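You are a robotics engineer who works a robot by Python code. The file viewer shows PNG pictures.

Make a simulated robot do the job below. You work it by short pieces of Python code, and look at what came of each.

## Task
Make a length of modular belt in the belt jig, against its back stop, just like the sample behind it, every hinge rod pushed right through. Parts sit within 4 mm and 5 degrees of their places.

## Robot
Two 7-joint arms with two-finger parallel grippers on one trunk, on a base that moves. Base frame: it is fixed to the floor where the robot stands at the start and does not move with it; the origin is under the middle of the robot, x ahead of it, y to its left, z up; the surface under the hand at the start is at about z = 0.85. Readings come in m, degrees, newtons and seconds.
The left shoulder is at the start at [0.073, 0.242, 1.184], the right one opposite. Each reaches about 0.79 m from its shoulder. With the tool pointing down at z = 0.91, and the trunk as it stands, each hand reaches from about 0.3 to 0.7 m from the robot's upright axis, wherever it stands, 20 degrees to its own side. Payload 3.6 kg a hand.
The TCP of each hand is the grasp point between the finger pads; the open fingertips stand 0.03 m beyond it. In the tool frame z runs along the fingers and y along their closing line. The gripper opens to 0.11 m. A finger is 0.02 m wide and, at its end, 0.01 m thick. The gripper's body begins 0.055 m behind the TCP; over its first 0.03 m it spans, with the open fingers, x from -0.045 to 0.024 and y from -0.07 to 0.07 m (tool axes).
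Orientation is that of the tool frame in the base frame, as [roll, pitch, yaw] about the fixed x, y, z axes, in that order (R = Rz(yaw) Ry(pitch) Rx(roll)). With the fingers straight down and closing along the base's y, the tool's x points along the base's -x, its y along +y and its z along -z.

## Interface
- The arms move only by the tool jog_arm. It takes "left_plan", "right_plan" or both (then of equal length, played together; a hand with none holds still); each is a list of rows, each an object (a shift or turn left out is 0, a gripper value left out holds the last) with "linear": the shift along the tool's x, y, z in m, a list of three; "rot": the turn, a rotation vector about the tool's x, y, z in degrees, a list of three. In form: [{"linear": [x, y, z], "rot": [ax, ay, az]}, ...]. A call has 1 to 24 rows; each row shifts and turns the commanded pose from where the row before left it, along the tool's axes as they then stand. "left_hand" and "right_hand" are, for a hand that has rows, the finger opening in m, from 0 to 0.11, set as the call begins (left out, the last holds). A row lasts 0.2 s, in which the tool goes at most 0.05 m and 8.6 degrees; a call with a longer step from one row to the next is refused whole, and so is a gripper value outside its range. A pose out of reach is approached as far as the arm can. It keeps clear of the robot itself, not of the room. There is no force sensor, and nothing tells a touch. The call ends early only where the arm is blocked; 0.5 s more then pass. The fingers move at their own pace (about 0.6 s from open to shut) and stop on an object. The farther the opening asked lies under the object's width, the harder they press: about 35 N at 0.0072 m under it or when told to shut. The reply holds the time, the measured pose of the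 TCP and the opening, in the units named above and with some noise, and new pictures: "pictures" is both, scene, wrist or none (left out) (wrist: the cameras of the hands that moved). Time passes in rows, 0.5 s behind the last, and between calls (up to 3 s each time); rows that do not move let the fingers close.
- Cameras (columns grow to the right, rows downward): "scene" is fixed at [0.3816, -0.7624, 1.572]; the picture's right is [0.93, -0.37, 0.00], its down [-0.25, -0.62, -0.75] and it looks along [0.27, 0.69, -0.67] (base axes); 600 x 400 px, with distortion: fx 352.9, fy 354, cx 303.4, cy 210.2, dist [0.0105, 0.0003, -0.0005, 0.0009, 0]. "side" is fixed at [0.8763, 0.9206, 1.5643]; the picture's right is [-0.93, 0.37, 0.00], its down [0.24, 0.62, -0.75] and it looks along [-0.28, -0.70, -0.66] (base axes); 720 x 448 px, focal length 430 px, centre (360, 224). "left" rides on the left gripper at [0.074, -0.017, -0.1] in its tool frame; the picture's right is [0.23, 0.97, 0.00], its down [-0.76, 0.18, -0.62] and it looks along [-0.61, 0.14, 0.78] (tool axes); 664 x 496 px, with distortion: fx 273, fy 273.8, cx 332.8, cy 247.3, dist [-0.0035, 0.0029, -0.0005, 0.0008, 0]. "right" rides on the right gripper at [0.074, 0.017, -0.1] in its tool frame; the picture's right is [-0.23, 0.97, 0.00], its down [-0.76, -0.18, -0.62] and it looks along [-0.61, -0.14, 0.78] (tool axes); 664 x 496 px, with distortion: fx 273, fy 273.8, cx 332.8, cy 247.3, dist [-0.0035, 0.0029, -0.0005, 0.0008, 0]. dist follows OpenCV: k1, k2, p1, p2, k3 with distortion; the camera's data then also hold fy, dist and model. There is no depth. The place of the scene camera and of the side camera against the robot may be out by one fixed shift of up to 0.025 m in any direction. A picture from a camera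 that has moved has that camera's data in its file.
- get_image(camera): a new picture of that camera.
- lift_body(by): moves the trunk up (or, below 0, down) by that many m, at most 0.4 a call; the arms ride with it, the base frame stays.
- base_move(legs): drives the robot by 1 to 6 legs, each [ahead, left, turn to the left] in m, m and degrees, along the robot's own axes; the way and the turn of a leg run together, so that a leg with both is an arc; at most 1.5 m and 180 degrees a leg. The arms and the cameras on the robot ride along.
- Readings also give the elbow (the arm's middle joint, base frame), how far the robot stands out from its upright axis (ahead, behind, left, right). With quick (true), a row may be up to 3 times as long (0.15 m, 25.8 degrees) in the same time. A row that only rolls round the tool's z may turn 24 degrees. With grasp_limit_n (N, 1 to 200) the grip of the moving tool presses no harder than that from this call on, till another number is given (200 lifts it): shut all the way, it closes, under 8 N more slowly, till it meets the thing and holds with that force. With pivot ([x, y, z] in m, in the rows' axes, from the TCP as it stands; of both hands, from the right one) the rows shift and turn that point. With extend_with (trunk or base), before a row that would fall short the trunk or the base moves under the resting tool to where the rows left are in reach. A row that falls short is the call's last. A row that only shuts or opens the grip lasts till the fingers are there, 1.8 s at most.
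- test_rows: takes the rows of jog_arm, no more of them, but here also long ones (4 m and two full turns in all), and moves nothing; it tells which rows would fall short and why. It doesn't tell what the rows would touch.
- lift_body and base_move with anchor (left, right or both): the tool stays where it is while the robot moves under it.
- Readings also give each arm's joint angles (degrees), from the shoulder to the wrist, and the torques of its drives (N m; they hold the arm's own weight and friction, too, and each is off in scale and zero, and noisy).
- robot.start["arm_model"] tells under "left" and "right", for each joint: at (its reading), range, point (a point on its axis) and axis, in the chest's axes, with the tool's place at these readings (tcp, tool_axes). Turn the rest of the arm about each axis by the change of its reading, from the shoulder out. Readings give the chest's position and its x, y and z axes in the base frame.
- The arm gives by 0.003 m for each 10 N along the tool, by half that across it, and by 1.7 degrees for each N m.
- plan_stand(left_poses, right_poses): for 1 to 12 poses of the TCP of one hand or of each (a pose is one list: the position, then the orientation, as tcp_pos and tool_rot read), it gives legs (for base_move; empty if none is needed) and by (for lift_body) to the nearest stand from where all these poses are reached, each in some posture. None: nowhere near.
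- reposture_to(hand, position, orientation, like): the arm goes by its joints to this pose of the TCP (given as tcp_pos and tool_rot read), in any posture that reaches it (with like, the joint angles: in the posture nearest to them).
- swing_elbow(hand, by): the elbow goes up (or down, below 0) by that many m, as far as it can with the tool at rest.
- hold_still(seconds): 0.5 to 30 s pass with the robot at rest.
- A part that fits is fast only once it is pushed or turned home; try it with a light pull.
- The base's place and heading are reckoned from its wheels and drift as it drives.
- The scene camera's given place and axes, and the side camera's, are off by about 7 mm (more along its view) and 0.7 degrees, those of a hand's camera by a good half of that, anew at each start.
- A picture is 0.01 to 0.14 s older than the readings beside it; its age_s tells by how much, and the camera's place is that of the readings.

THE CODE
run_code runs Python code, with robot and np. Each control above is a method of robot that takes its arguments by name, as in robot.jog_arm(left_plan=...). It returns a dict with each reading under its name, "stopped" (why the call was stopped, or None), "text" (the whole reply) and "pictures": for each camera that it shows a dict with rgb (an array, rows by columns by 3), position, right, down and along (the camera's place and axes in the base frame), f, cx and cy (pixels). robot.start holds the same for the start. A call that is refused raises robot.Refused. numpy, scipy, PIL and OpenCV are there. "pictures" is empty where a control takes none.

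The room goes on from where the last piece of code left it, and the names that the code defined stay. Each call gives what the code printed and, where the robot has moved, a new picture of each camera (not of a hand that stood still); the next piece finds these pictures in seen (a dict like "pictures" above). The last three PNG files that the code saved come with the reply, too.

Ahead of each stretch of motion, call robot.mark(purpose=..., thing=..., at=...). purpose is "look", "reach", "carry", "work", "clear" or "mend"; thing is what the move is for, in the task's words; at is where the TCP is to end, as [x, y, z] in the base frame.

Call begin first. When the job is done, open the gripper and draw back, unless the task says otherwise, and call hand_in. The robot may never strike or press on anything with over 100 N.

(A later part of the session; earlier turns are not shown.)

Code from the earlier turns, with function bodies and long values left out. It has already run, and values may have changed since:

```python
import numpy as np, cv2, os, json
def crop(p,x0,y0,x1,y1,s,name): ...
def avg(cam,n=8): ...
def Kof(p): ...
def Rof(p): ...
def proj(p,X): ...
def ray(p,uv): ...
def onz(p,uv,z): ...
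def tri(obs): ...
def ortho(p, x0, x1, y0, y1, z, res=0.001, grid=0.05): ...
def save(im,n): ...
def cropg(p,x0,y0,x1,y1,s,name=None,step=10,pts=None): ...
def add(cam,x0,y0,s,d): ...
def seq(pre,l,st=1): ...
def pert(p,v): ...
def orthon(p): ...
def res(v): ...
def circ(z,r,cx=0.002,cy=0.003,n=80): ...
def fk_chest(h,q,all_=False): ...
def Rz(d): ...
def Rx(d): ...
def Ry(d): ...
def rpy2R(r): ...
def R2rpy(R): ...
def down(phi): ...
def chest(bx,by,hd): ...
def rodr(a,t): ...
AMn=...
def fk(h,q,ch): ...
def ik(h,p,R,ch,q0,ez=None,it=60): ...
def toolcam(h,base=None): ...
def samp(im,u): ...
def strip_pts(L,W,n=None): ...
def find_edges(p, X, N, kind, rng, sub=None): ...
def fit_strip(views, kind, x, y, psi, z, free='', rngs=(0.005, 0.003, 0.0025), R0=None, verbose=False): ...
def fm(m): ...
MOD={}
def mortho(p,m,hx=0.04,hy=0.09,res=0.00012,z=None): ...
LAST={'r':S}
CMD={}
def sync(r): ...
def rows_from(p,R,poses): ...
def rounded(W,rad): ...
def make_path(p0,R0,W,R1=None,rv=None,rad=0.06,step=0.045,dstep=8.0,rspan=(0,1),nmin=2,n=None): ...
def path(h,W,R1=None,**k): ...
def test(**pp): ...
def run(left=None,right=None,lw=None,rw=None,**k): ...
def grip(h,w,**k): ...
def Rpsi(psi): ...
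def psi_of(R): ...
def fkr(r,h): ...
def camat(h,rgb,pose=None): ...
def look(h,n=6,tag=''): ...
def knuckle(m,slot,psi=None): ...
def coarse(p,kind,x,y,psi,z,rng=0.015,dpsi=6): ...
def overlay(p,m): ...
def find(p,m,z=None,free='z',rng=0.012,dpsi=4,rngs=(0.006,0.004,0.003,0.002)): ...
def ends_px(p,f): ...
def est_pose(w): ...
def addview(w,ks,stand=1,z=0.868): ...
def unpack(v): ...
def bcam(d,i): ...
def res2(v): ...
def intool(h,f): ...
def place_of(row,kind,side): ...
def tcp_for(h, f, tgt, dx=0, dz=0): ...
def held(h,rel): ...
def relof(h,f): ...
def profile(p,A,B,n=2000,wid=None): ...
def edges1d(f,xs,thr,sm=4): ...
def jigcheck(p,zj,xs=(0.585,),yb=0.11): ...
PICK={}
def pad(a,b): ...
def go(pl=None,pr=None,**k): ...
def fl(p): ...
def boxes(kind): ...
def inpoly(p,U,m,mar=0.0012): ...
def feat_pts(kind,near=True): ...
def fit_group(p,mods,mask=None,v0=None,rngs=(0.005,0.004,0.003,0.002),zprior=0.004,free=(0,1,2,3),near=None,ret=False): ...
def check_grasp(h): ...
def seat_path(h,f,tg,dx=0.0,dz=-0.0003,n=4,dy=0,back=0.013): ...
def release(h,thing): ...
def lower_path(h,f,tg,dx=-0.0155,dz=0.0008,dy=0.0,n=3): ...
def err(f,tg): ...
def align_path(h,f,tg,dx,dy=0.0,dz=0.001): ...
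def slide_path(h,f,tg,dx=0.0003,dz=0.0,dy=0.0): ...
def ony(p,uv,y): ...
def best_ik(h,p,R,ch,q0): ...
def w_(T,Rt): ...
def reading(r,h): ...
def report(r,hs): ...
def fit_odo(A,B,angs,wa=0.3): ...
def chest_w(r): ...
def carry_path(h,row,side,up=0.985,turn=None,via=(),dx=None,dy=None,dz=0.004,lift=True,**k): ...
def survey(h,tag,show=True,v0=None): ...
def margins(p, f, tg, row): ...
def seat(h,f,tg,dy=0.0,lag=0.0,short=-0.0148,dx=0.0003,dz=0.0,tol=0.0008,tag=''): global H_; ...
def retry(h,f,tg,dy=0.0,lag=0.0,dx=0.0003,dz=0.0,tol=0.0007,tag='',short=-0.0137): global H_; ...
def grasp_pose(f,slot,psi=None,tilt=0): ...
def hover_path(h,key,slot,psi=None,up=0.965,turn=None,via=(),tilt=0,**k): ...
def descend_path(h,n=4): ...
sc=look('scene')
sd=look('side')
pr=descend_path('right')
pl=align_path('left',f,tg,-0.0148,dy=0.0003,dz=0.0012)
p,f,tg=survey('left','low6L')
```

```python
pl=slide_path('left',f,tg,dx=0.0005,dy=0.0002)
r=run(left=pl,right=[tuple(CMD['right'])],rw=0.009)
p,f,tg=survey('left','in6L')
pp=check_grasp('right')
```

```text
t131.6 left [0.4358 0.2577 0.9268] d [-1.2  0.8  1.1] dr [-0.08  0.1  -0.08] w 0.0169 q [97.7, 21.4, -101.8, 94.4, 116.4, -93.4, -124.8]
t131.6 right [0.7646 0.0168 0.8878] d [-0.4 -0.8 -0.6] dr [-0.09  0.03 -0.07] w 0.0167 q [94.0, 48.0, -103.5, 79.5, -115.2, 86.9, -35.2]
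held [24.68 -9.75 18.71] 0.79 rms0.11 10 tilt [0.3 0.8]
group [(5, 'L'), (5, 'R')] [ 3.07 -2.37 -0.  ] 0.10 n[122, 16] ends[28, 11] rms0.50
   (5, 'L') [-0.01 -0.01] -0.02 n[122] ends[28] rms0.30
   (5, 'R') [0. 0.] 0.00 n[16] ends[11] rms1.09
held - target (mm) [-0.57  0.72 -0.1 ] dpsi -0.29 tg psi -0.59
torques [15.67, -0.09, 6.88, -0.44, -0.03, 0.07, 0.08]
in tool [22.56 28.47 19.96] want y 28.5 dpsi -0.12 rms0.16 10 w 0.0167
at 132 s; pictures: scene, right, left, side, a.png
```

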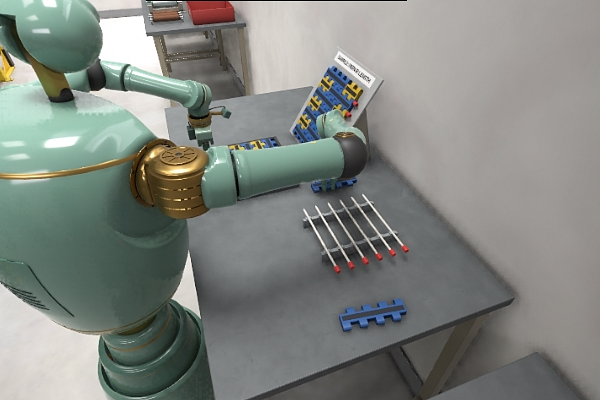

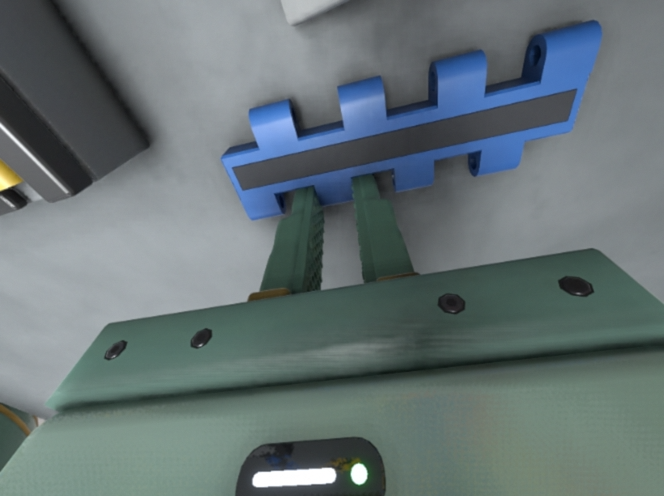

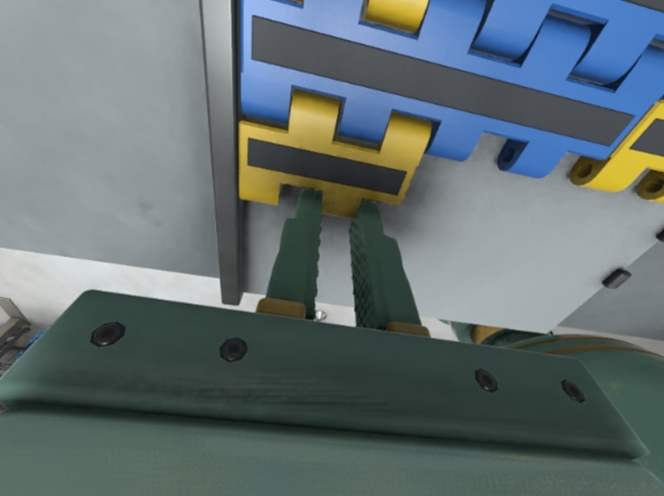

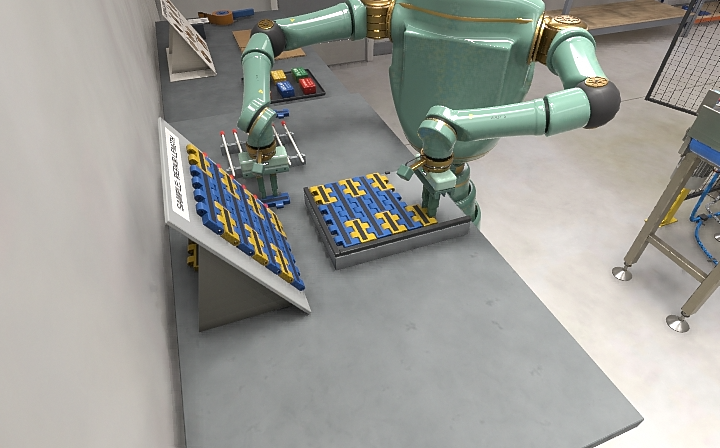

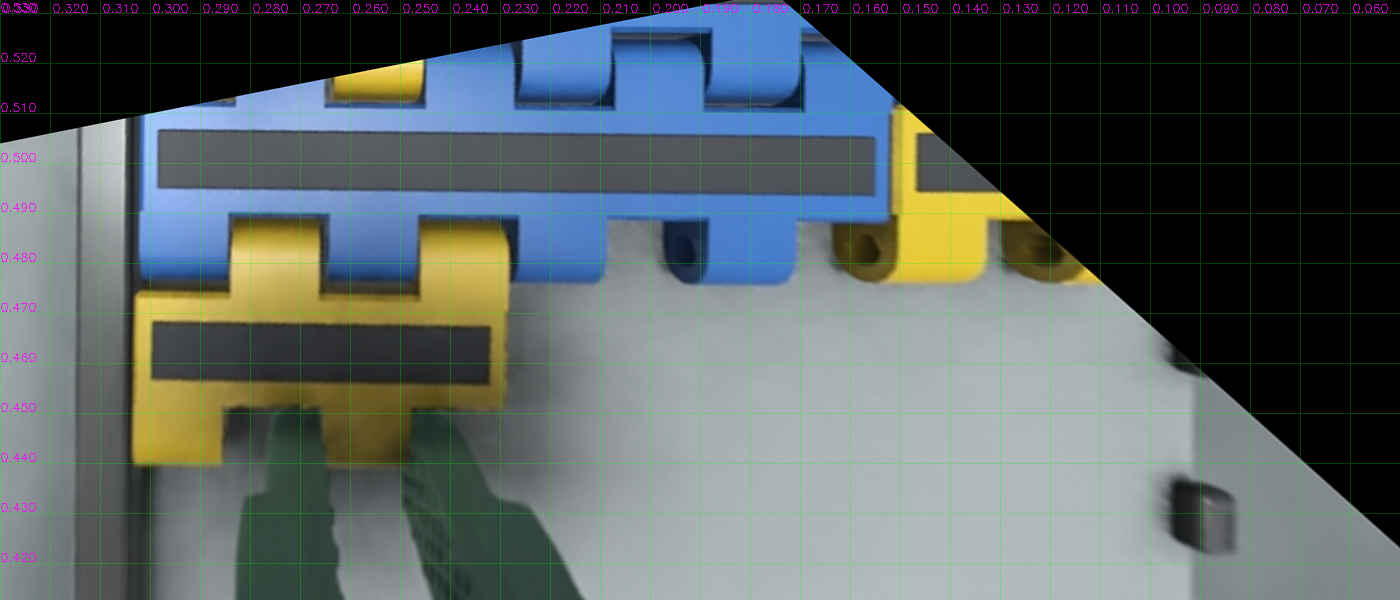

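```python
pb,Rb=tcp_for('left',f,tg,0.0002,0.0)
r=run(left=[(pb+[0,0.0005,0],Rb)])
p,f,tg=release('left','yellow module of row 6')
```

```text
t132.2 left [0.437  0.256  0.9264] d [-0.7 -0.5  0.6] dr [-0.1   0.1   0.01] w 0.0169 q [97.7, 21.1, -101.8, 94.3, 116.5, -93.3, -124.3]
t132.7 left [0.4364 0.2567 0.9254] d [-1.4  0.2 -0.4] dr [-0.08  0.1   0.12] w 0.0267 q [97.7, 21.3, -101.9, 94.3, 116.4, -93.2, -124.3]
held [25.11 -9.22 18.05] 0.90 rms0.09 10 tilt [0.6 0.6]
group [(5, 'L'), (5, 'R')] [ 3.23 -2.47  0.74] -0.15 n[119, 16] ends[25, 11] rms0.48
   (5, 'L') [-0.01 -0.01] -0.02 n[119] ends[25] rms0.30
   (5, 'R') [0.   0.01] 0.00 n[16] ends[11] rms1.02
held - target (mm) [ 0.29 -0.1  -0.09] dpsi 0.36 tg psi -0.85
torques [16.28, 0.1, 7.22, -0.54, -0.01, -0.12, 0.02]
at 133 s; pictures: scene, left, side
```

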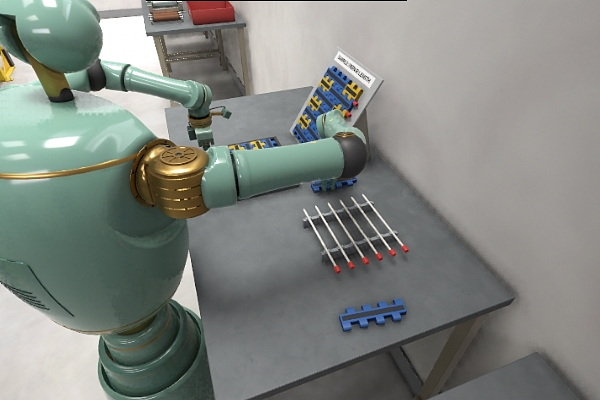

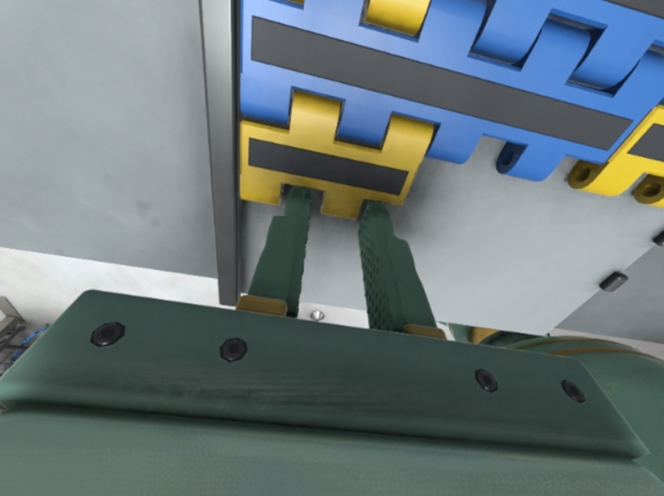

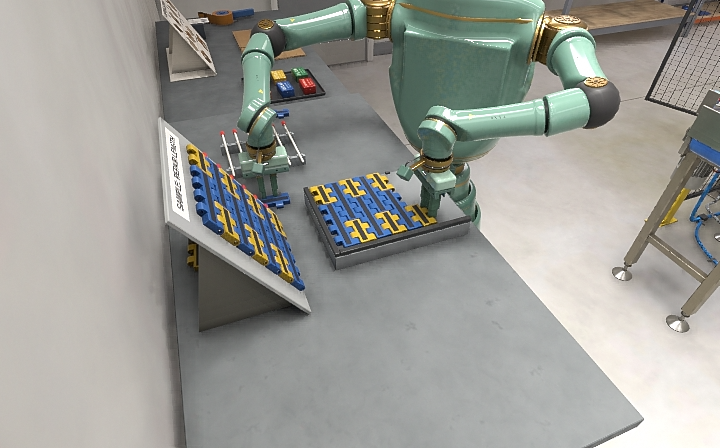

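```python
p0=CMD['left'][0]
pl=path('left',[[p0[0]-0.008,p0[1],1.0],[0.42,0.43,1.01]],Rpsi(20),rad=0.04,step=0.04,rspan=(0.25,1))
pr=carry_path('right',6,'R',dy=0.0005,up=0.975)
print(len(pl),len(pr),pr[-1][0])
robot.mark(purpose='carry',thing='blue module of row 6',at=fl(pr[-1][0]))
r=go(pl,pr)
H_='right'
p,f,tg=survey('right','pre6R',v0=[0.001,-0.003,0,0])
```

```text
7 17 [0.4069 0.1831 0.9321]
t136.5 left [0.4212 0.431  1.0133] d [1.2 1.  3.3] dr [ 0.2  -0.07 -0.21] w 0.0267 q [104.9, 29.3, -99.1, 71.2, 130.0, -104.3, -130.4]
t136.5 right [0.4062 0.1848 0.9302] d [-0.7  1.6 -1.9] dr [-0.06  0.19  0.13] w 0.0167 q [87.0, 7.3, -90.3, 96.5, -136.0, 108.7, 99.1]
held [22.62 28.49 19.99] -0.11 rms0.18 10 tilt [0.1 2. ]
group [(5, 'R'), (5, 'L'), (6, 'L')] [ 2.52 -3.3   1.49] -0.10 n[0, 36, 66] ends[0, 18, 22] rms0.46
   (5, 'R') [0. 0.] 0.00 n[0] ends[0] rms0.00
   (5, 'L') [-0.23 -0.06] -0.16 n[38] ends[18] rms0.45
   (6, 'L') [0.1  0.04] 0.14 n[66] ends[22] rms0.24
held - target (mm) [-31.57   3.68   3.48] dpsi 0.01 tg psi -0.67
torques [9.98, -1.46, 8.88, 0.94, 0.0, -0.11, -0.11]
at 137 s; pictures: scene, right, left, side, a.png
```

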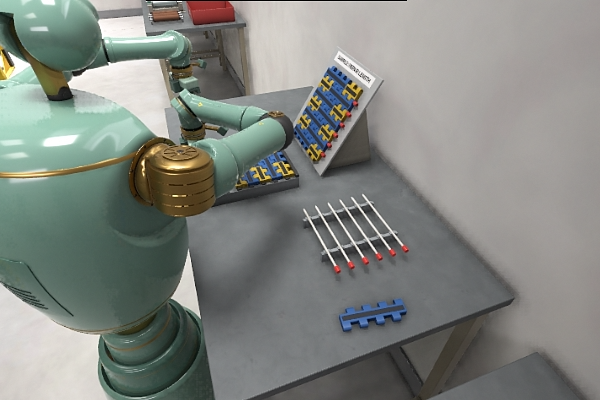

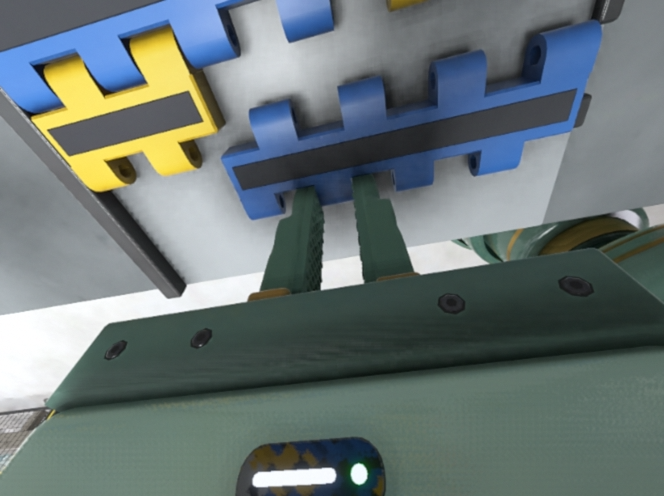

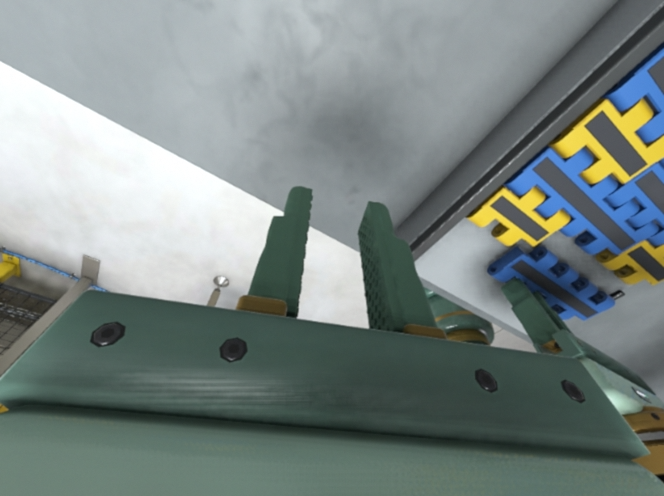

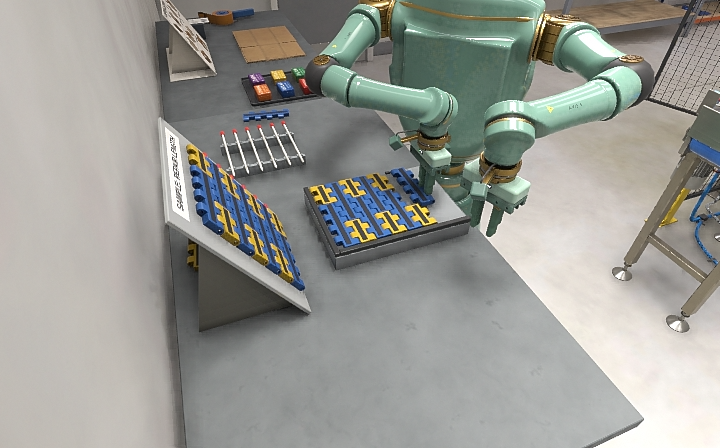

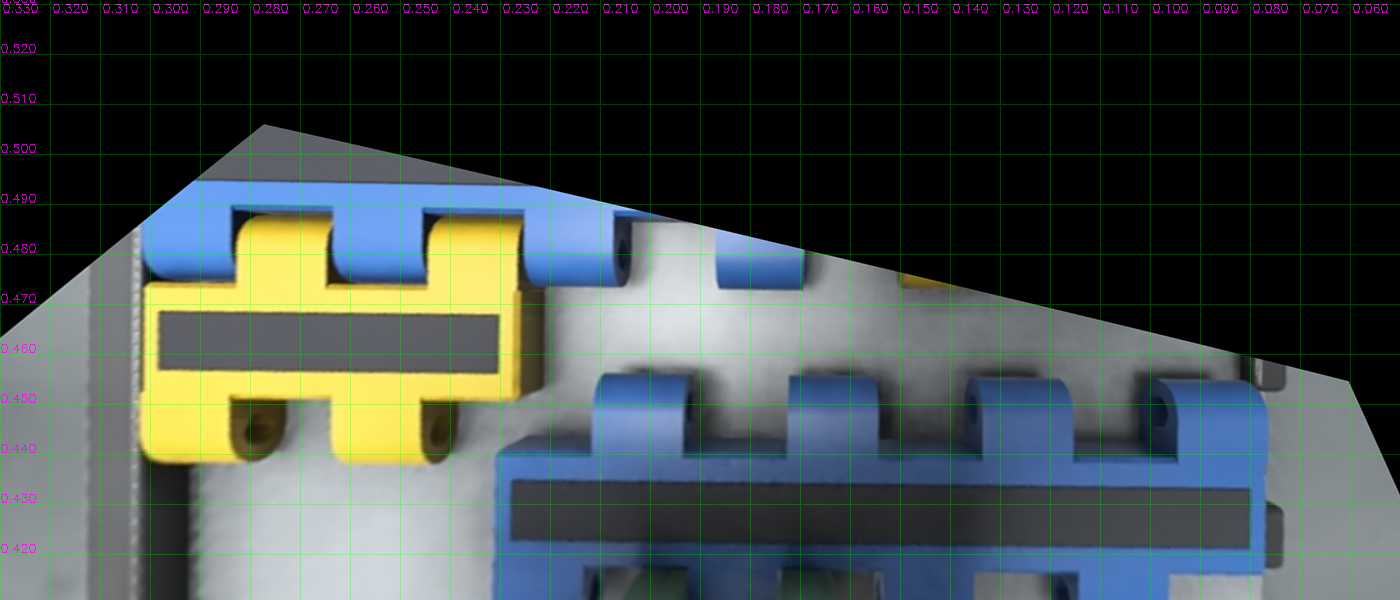

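```python
r=run(right=align_path('right',f,tg,-0.025,dy=-0.0002,dz=0.0013))
p,f,tg=survey('right','low6R',v0=[0.002,-0.003,0.001,0]); margins(p,f,tg,6)
```

```text
t137.5 right [0.4134 0.1815 0.9286] d [-0.   2.3 -1.3] dr [-0.    0.19  0.25] w 0.0167 q [86.9, 8.6, -90.4, 97.2, -136.0, 108.3, 98.6]
held [22.63 28.47 19.97] -0.11 rms0.18 10 tilt [0.1 2.1]
group [(5, 'R'), (5, 'L'), (6, 'L')] [ 1.08 -4.27  1.52] -0.49 n[2, 63, 66] ends[2, 23, 22] rms0.50
   (5, 'R') [ 0.   -0.26] 0.00 n[2] ends[2] rms0.02
   (5, 'L') [-0.06  0.12] 0.08 n[63] ends[23] rms0.43
   (6, 'L') [0.17 0.01] 0.44 n[66] ends[22] rms0.14
held - target (mm) [-23.82   0.47   1.28] dpsi 0.20 tg psi -0.88
torques [10.42, -1.57, 9.0, 0.94, 0.09, 0.02, -0.02]
play left/right [(np.float64(0.5), np.float64(2.6)), (np.float64(0.5), np.float64(2.1)), (np.float64(0.4), None), (None, None)] widths [np.float64(17.5), np.float64(18.1), np.float64(18.0), np.float64(17.1), np.float64(17.7)]
at 138 s; pictures: scene, right, side, a.png
```

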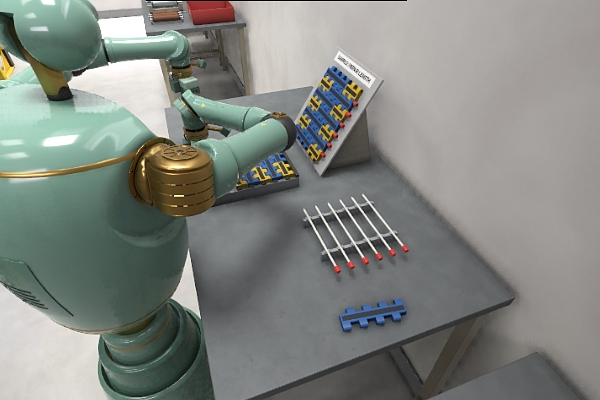

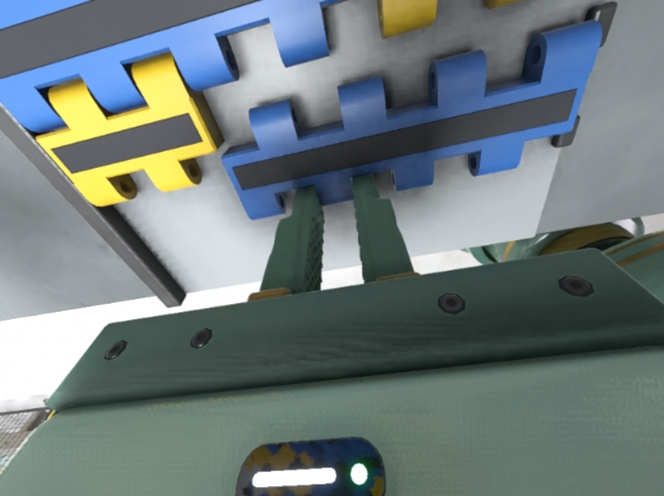

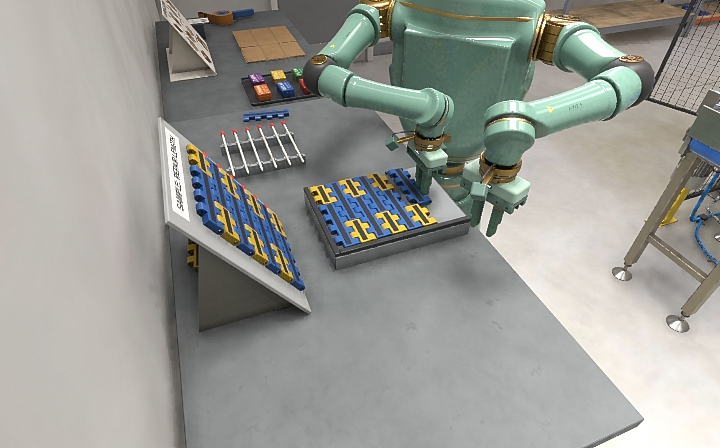

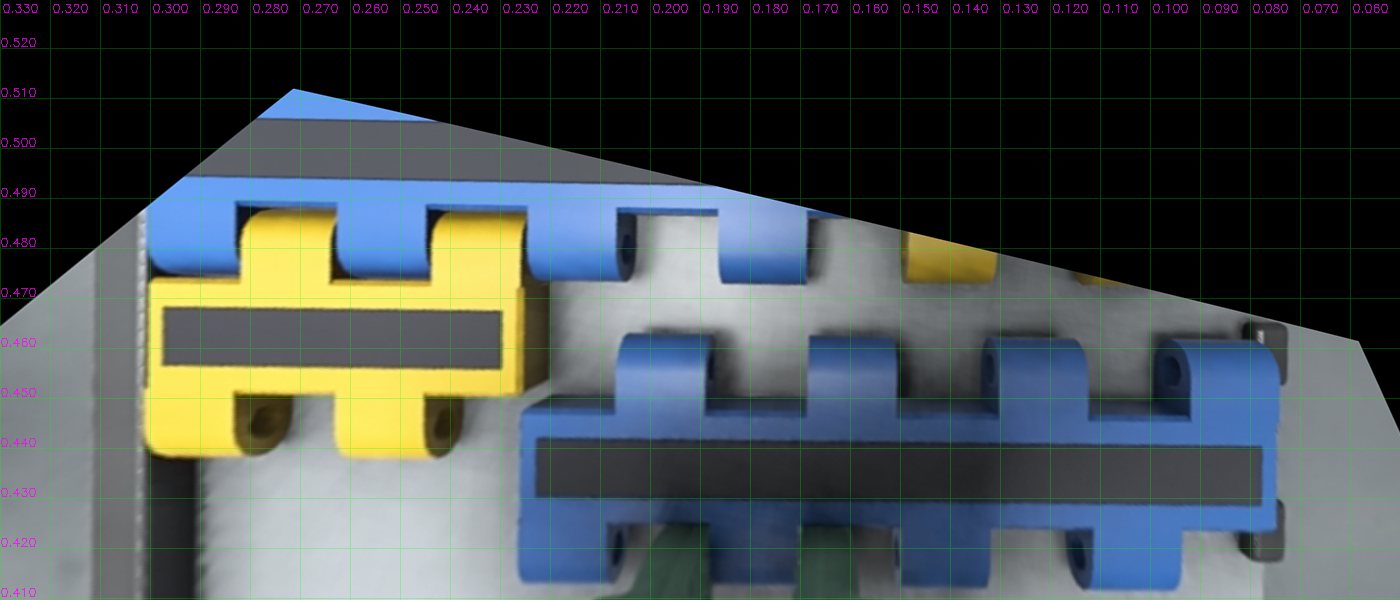

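```python
pb,Rb=tcp_for('right',f,tg,-0.0242,0.0010)
r=run(right=[(pb+[0,-0.0004,0],Rb)])
p,f,tg=survey('right','low6Rb',v0=[0.002,-0.004,0.001,0]); margins(p,f,tg,6)
```

```text
t138.1 right [0.4127 0.1805 0.9289] d [-0.4  2.1 -0.7] dr [ 0.01 -0.09  0.09] w 0.0167 q [87.0, 8.5, -90.5, 97.6, -136.2, 108.6, 99.2]
held [22.62 28.46 19.97] -0.10 rms0.17 10 tilt [0.1 2. ]
group [(5, 'R'), (5, 'L'), (6, 'L')] [ 1.47 -3.8   0.78] -0.33 n[2, 62, 66] ends[2, 23, 22] rms0.52
   (5, 'R') [ 0.   -0.18] 0.00 n[2] ends[2] rms0.01
   (5, 'L') [-0.04  0.04] 0.11 n[63] ends[23] rms0.35
   (6, 'L') [0.21 0.09] 0.46 n[66] ends[22] rms0.21
held - target (mm) [-24.48  -0.68   1.74] dpsi -0.18 tg psi -0.69
torques [9.65, -1.14, 8.95, 0.82, 0.25, 0.06, -0.1]
play left/right [(np.float64(1.8), np.float64(1.2)), (np.float64(1.8), np.float64(0.7)), (np.float64(1.7), None), (None, None)] widths [np.float64(17.5), np.float64(18.2), np.float64(17.9), np.float64(17.2), np.float64(17.8)]
at 138 s; pictures: scene, side, a.png
```

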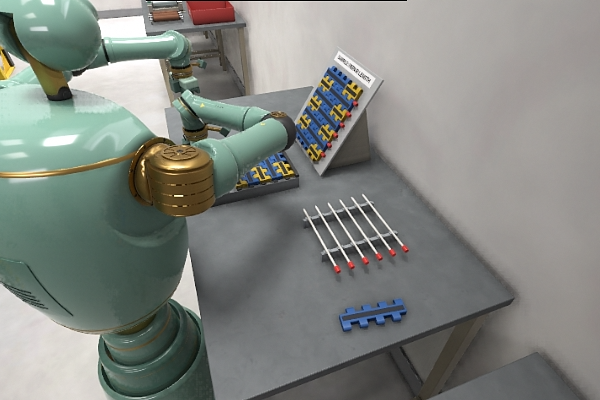

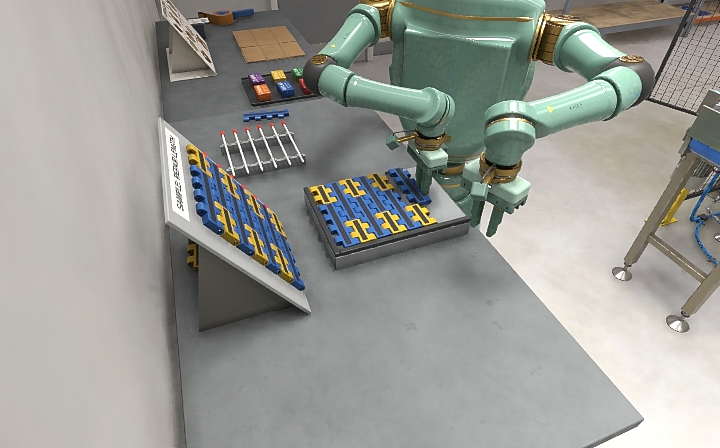

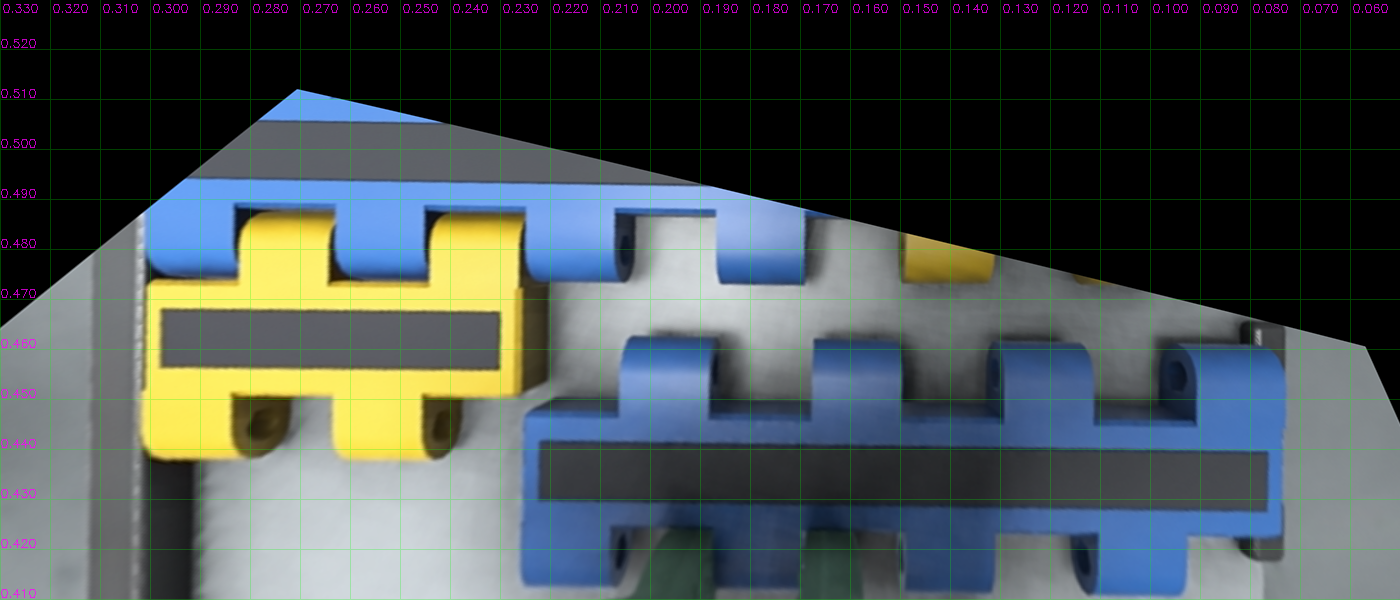

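```python
r=run(right=slide_path('right',f,tg,dx=0.0008,dy=-0.0003,dz=0.0005))
p,f,tg=survey('right','in6R',v0=[0.002,-0.004,0.001,0])
```

```text
t139.2 right [0.4377 0.1804 0.9287] d [-0.6  2.   0.3] dr [0.12 0.06 0.  ] w 0.0171 q [87.4, 11.3, -90.4, 96.5, -135.2, 107.5, 95.9]
held [21.9  28.69 20.12] -1.16 rms0.18 10 tilt [0.2 2. ]
group [(5, 'R'), (5, 'L'), (6, 'L')] [ 2.87 -3.94  0.38] 0.11 n[24, 125, 66] ends[5, 31, 22] rms0.26
   (5, 'R') [-0.06  0.05] 0.13 n[24] ends[5] rms0.11
   (5, 'L') [0.04 0.03] 0.02 n[125] ends[31] rms0.25
   (6, 'L') [-0.08 -0.06] 0.14 n[66] ends[22] rms0.15
held - target (mm) [-1.04 -0.12  0.75] dpsi -1.23 tg psi -0.51
torques [10.15, -1.0, 8.41, 0.85, 0.23, 0.19, 0.0]
at 139 s; pictures: scene, right, side, a.png
```

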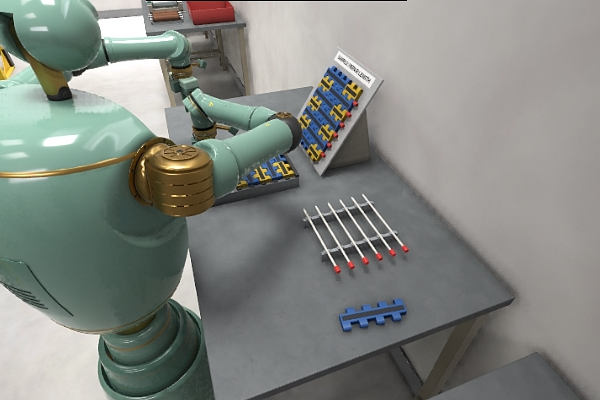

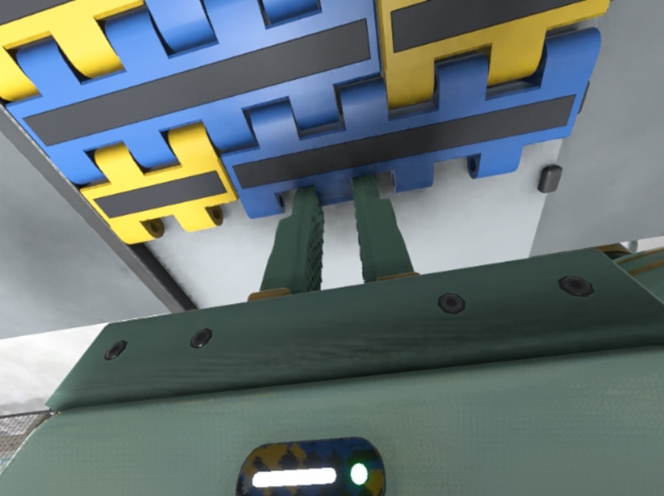

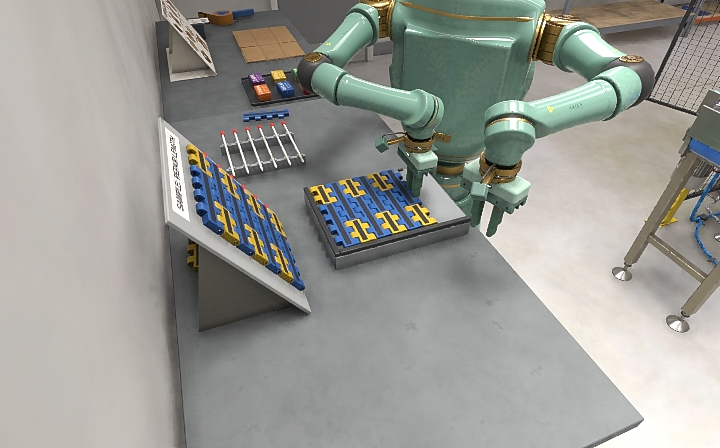

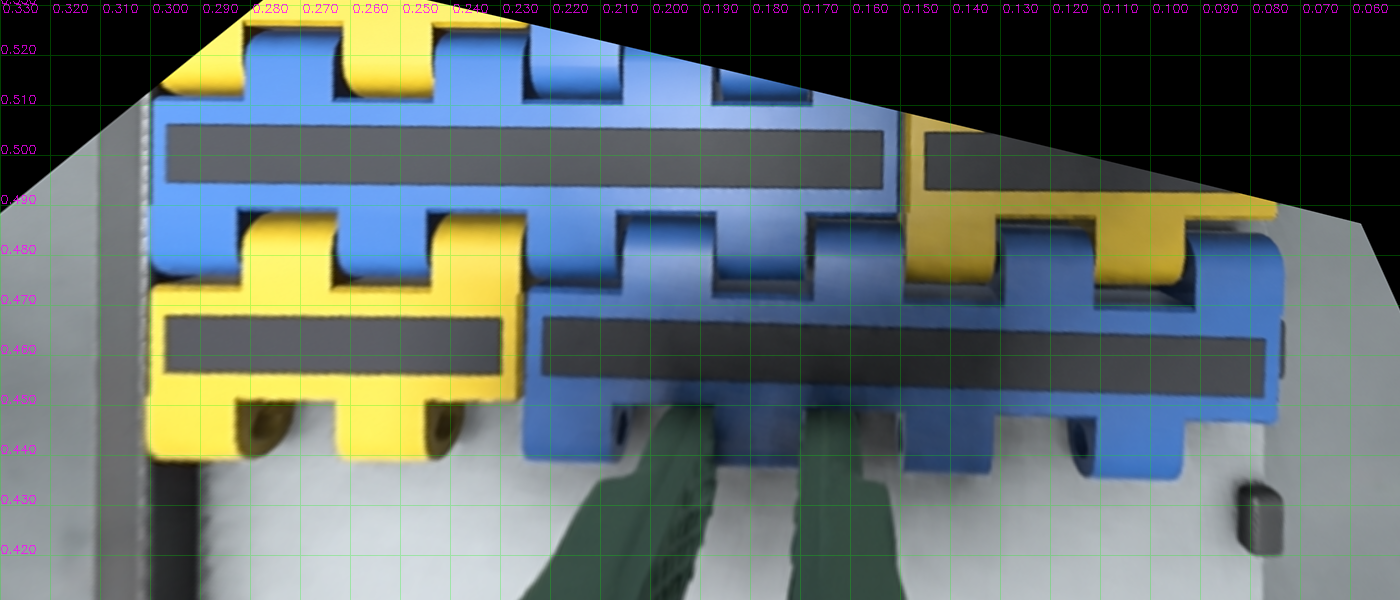

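```python
pb,Rb=tcp_for('right',f,tg,0.0004,0.0004)
r=run(right=[(pb+[0,0.0003,0],Rb)])
p,f,tg=survey('right','in6Rb',v0=[0.002,-0.004,0.001,0])
```

```text
t139.7 right [0.4387 0.1797 0.9284] d [-0.5  1.3  0.4] dr [ 0.17  0.09 -0.05] w 0.0171 q [87.5, 11.5, -90.5, 96.6, -135.0, 107.2, 94.7]
held [21.9  28.69 20.12] -1.14 rms0.18 10 tilt [0.3 2. ]
group [(5, 'R'), (5, 'L'), (6, 'L')] [ 2.81 -3.38  0.54] 0.10 n[30, 125, 66] ends[5, 31, 22] rms0.28
   (5, 'R') [-0.06  0.06] 0.10 n[30] ends[5] rms0.14
   (5, 'L') [0.05 0.03] 0.04 n[125] ends[31] rms0.26
   (6, 'L') [-0.09 -0.08] 0.10 n[66] ends[22] rms0.16
held - target (mm) [ 0.47 -0.26  0.24] dpsi 0.02 tg psi -0.52
torques [10.57, -0.71, 8.03, 0.84, 0.36, 0.14, -0.08]
at 140 s; pictures: scene, side, a.png
```

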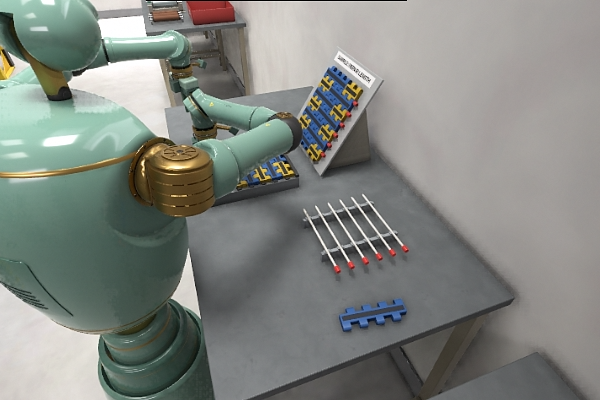

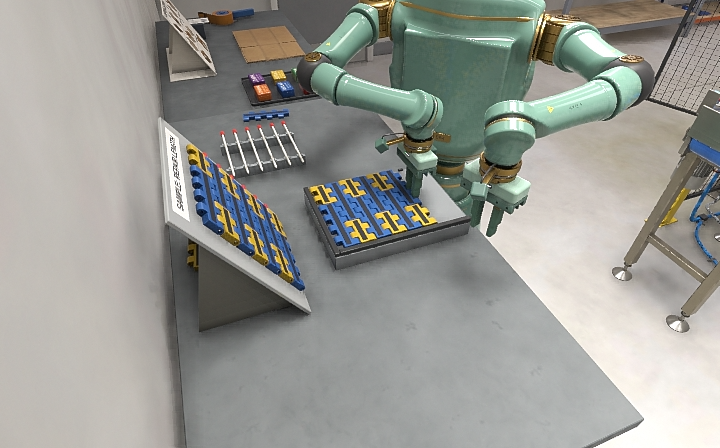

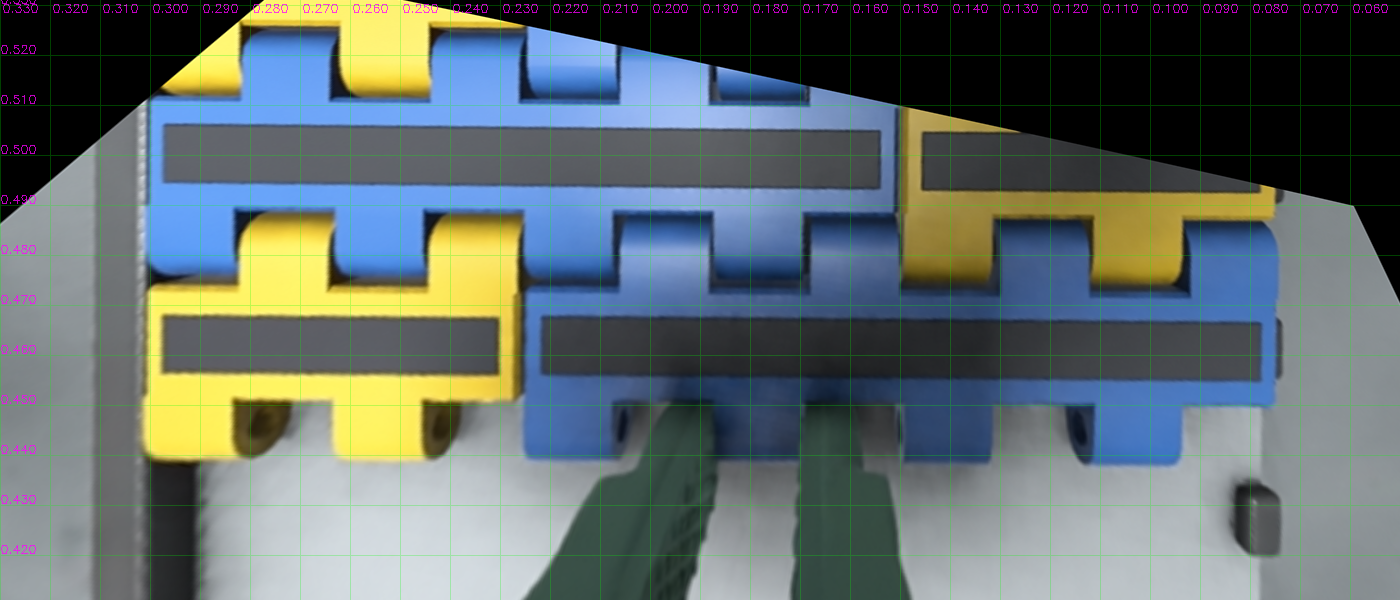

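```python
p,f,tg=release('right','blue module of row 6')
print(robot.start['arm_model']['right'] if False else '')
for ps in (80.85,-99.15):
    pr=hover_path('right','B3',4,psi=ps)
    print(ps,len(pr),pr[-1][0]); 
    idx=np.unique(np.linspace(0,len(pr)-1,min(24,len(pr))).round().astype(int))
    t=test(right=[pr[i] for i in idx])
```

```text
t140.3 right [0.4384 0.1788 0.9282] d [-0.7  0.4  0.2] dr [0.1  0.12 0.03] w 0.0272 q [87.5, 11.6, -90.5, 96.7, -134.9, 107.3, 94.6]
held [21.83 28.09 20.91] -1.21 rms0.15 10 tilt [-0.1  1.8]
group [(5, 'R'), (5, 'L'), (6, 'L')] [ 2.62 -2.76  0.26] 0.06 n[31, 125, 66] ends[5, 31, 22] rms0.24
   (5, 'R') [-0.02  0.03] -0.02 n[31] ends[5] rms0.12
   (5, 'L') [0.03 0.04] 0.01 n[125] ends[31] rms0.24
   (6, 'L') [-0.08 -0.08] 0.09 n[66] ends[22] rms0.15
held - target (mm) [ 0.54 -0.31 -0.27] dpsi 0.03 tg psi -0.60
torques [10.67, -1.66, 8.66, 0.55, 0.06, -0.03, -0.07]

80.85 20 [ 0.6816 -0.4537  0.9274]
test: right hand would fall short: row 10, 11, 12, 13, 14, 15, 16, 17, 18, 19 (row 10: joint 4 at its end (1 is at the shoulder); short by 0.04 m and 5.0 degrees; another posture of the arm reaches the last pose; with extend_with the robot looks for a place from which the rows are in reach)
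-99.15 18 [ 0.6705 -0.4033  0.9274]
test: right hand would fall short: row 10 (row 10: joint 4 at its end (1 is at the shoulder); short by 0.042 m and 8.0 degrees; another posture of the arm reaches the last pose; with extend_with the robot looks for a place from which the rows are in reach)
at 140 s; pictures: scene, right, side
```

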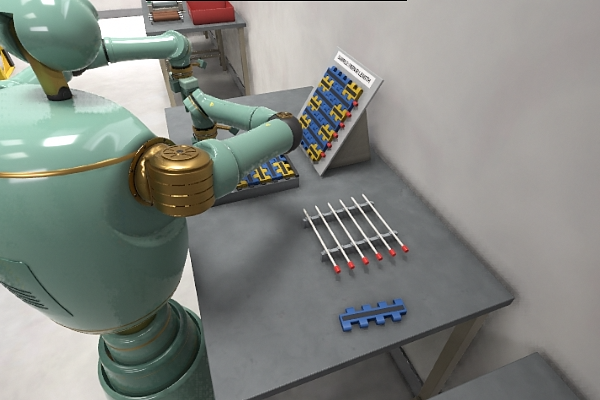

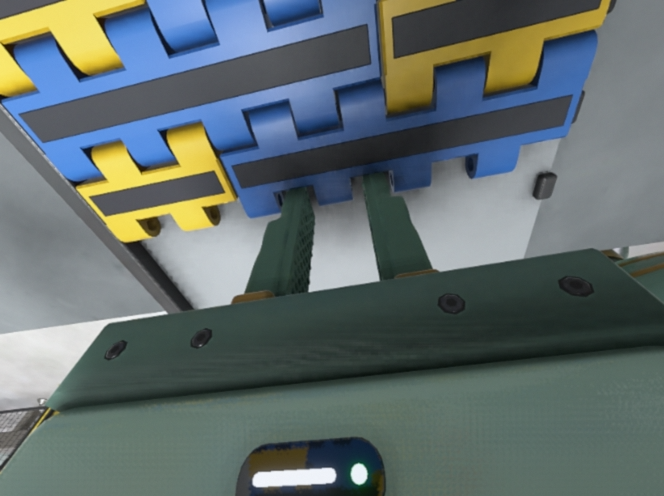

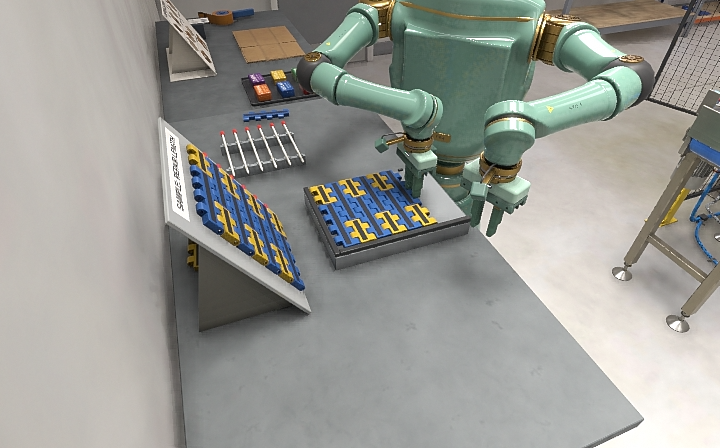

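```python
def tst(h,ps):
    idx=np.unique(np.linspace(0,len(ps)-1,min(24,len(ps))).round().astype(int))
    return test(**{h:[ps[i] for i in idx]})
def simq(h,ps,ch=None,q0=None,ez=None):
    r=LAST['r']; ch=ch or chest_w(r); q=np.array(r[h+'_joints'] if q0 is None else q0,float); out=[]
    for p_,R_ in ps:
        q,e,el=ik(h,p_,R_,ch,q,ez); out.append(np.r_[q,e*1000])
    return np.array(out)
print([k for k in LAST['r'].keys()])
print(AMn['right']['rg'].T)
for ps in (80.85,-99.15):
    pr=hover_path('right','B3',4,psi=ps,via=[[0.62,-0.02,0.985],[0.69,-0.22,0.98]])
    print(ps,len(pr),pr[-1][0]); t=tst('right',pr)
```

```text
['stopped', 'text', 'time', 'left_tcp_pos', 'left_tool_rot', 'left_width', 'left_joint angles', 'left_joint torques', 'left_elbow', 'right_tcp_pos', 'right_tool_rot', 'right_width', 'right_joint angles', 'right_joint torques', 'right_elbow', "right joints allow a turn about the tool's z of", 'trunk travel left (down, up)', 'robot x, y, heading', 'stands out', 'chest position', 'chest axes', 'pictures']
[[ -66.  -23. -147.    2. -164. -164. -172.]
 [ 170.  147.  147.  144.  164.  164.  172.]]
80.85 20 [ 0.6816 -0.4537  0.9274]
test: every row is in reach
-99.15 19 [ 0.6705 -0.4033  0.9274]
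test: every row is in reach
at 140 s; pictures: scene, side
```

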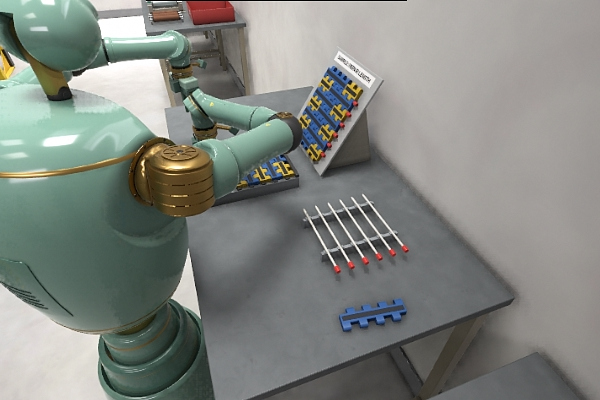

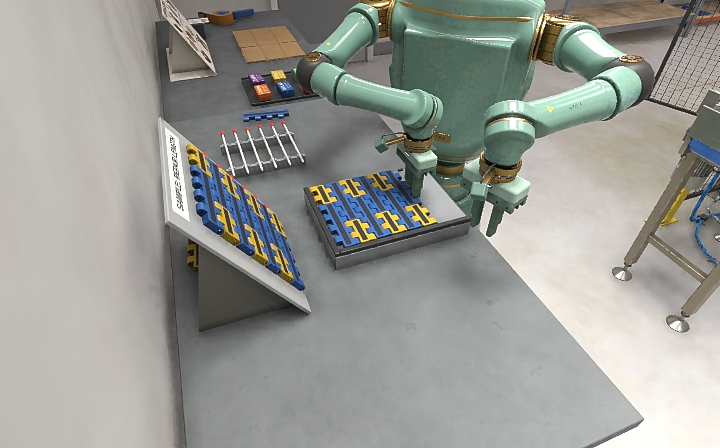

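```python
def simq(h,ps,ch=None,q0=None,ez=None):
    r=LAST['r']; ch=ch or chest_w(r); q=np.array(r[h+'_joint angles'] if q0 is None else q0,float); out=[]
    for p_,R_ in ps:
        q,e,el=ik(h,p_,R_,ch,q,ez); out.append(np.r_[q,e*1000])
    return np.array(out)
pr=hover_path('right','B3',4,psi=-99.15,via=[[0.62,-0.02,0.985],[0.69,-0.22,0.98]])
print(np.round(simq('right',pr)[::3]))
robot.mark(purpose='reach',thing='blue module for row 7',at=fl(PICK['right']['g']))
r=go(None,pr)
pr=descend_path('right')
r=go(None,pr)
pp=check_grasp('right')
```

```text
[[  90.   11.  -90.   98. -134.  109.   94.    0.]
 [  93.   30.  -86.  112. -131.  114.   98.    0.]
 [  90.   52.  -83.  120. -131.  114.  105.    0.]
 [  86.   74.  -80.  125. -129.  111.  110.    0.]
 [  83.   96.  -80.  125. -123.  103.  114.    0.]
 [  83.  117.  -85.  124. -118.   95.  117.    0.]
 [  86.  124.  -99.  119. -117.   83.  114.    0.]]
t144.6 right [ 0.6712 -0.4045  0.9294] d [ 0.8 -1.2  2. ] dr [-0.12  0.04  0.27] w 0.0272 q [88.5, 124.6, -99.0, 118.8, -118.4, 86.0, 112.4]
hover B3 B x0.6754 y-0.4280 z0.8659 psi-99.36 L0.1439 W0.0118 tilt[0. 0.] rms0.12 n104/10 vs map [-0.6  0.6 -0.2]
t145.8 right [ 0.67   -0.404   0.8856] d [ 0.1 -1.2  0.9] dr [-0.08  0.18 -0.05] w 0.0272 q [90.1, 121.7, -108.1, 116.5, -119.6, 77.7, 117.4]
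in tool [ 24.12 -10.11  17.58] want y -9.5 dpsi 0.32 rms0.14 10 w 0.0272
at 146 s; pictures: scene, right, side
```

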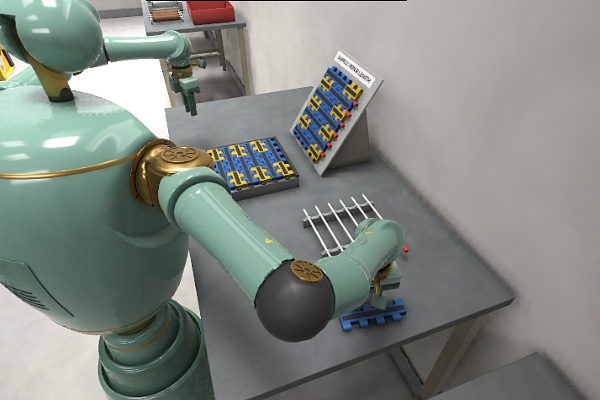

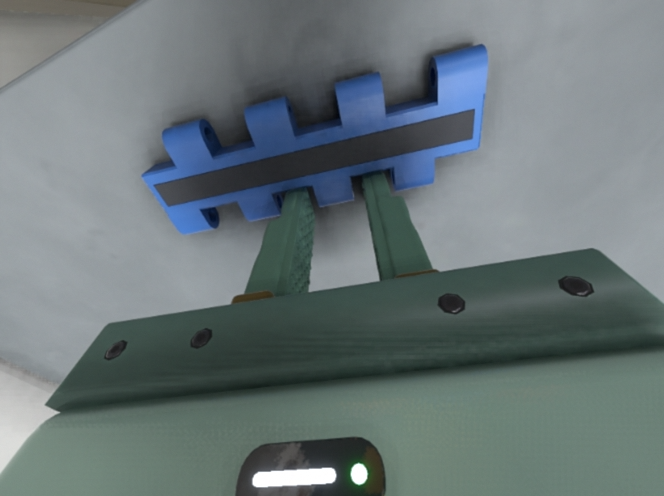

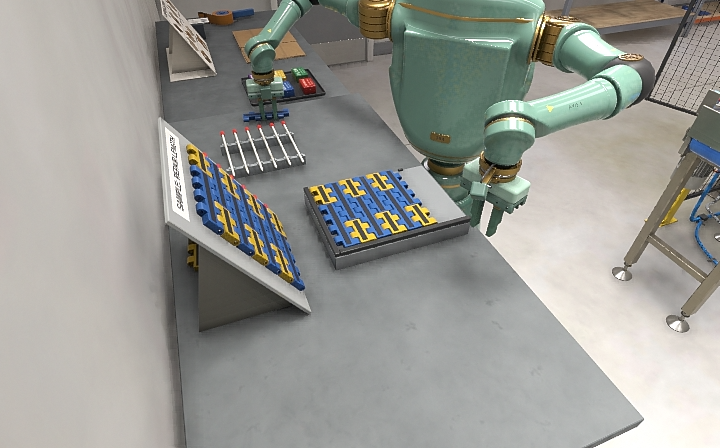

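```python
grip('right',0.009); pp=check_grasp('right')
pr=carry_path('right',7,'L',dy=-0.007,up=0.975,via=[[0.69,-0.22,0.975],[0.62,-0.02,0.975]])
print(len(pr),pr[-1][0]); print(np.round(simq('right',pr)[::3]))
robot.mark(purpose='carry',thing='blue module of row 7',at=fl(pr[-1][0]))
r=go(None,pr)
H_='right'
p,f,tg=survey('right','pre7L',v0=[0.002,-0.003,0,0])
```

```text
t146.3 right [ 0.6704 -0.4047  0.8848] d [ 0.5 -2.   0. ] dr [-0.09  0.18 -0.03] w 0.0172 q [90.1, 121.7, -108.2, 116.4, -119.6, 77.6, 117.3]
in tool [23.65 -9.74 17.28] want y -9.5 dpsi 0.37 rms0.15 10 w 0.0172
25 [0.3782 0.214  0.9294]
[[  89.  123. -105.  118. -119.   81.  116.    0.]
 [  85.  121.  -87.  123. -118.   95.  114.    0.]
 [  84.  104.  -82.  125. -122.   99.  113.    0.]
 [  84.   86.  -79.  126. -127.  106.  110.    0.]
 [  86.   66.  -81.  123. -131.  112.  106.    0.]
 [  89.   47.  -83.  120. -133.  114.  102.    0.]
 [  91.   29.  -86.  113. -133.  114.   96.    0.]
 [  92.   10.  -87.  100. -134.  114.   97.    0.]
 [  87.   -0.  -90.   89. -137.  110.   99.    0.]]
t149.4 right [ 0.6313 -0.0509  0.9764] d [-0.1  1.6  1.4] dr [ 0.04 -0.31 -0.18] w 0.0172 q [87.2, 65.6, -81.6, 122.7, -131.1, 111.0, 106.5]
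t152.3 right [0.3785 0.2149 0.9284] d [ 0.2  1.  -0.9] dr [-0.   -0.05 -0.05] w 0.0172 q [88.0, -0.5, -91.3, 88.7, -134.6, 107.5, 100.4]
held [23.64 -9.74 17.26] 0.36 rms0.16 10 tilt [-0.2  1.7]
group [(6, 'L'), (6, 'R')] [ 2.11 -3.05  1.97] 0.19 n[49, 10] ends[18, 10] rms0.28
   (6, 'L') [0.   0.06] -0.00 n[49] ends[18] rms0.21
   (6, 'R') [ 0.   -0.08] 0.00 n[10] ends[10] rms0.35
held - target (mm) [-21.21  -3.78   3.04] dpsi -0.19 tg psi -0.48
torques [9.9, -1.47, 8.89, 0.74, -0.09, -0.06, -0.01]
at 152 s; pictures: scene, right, side, a.png
```

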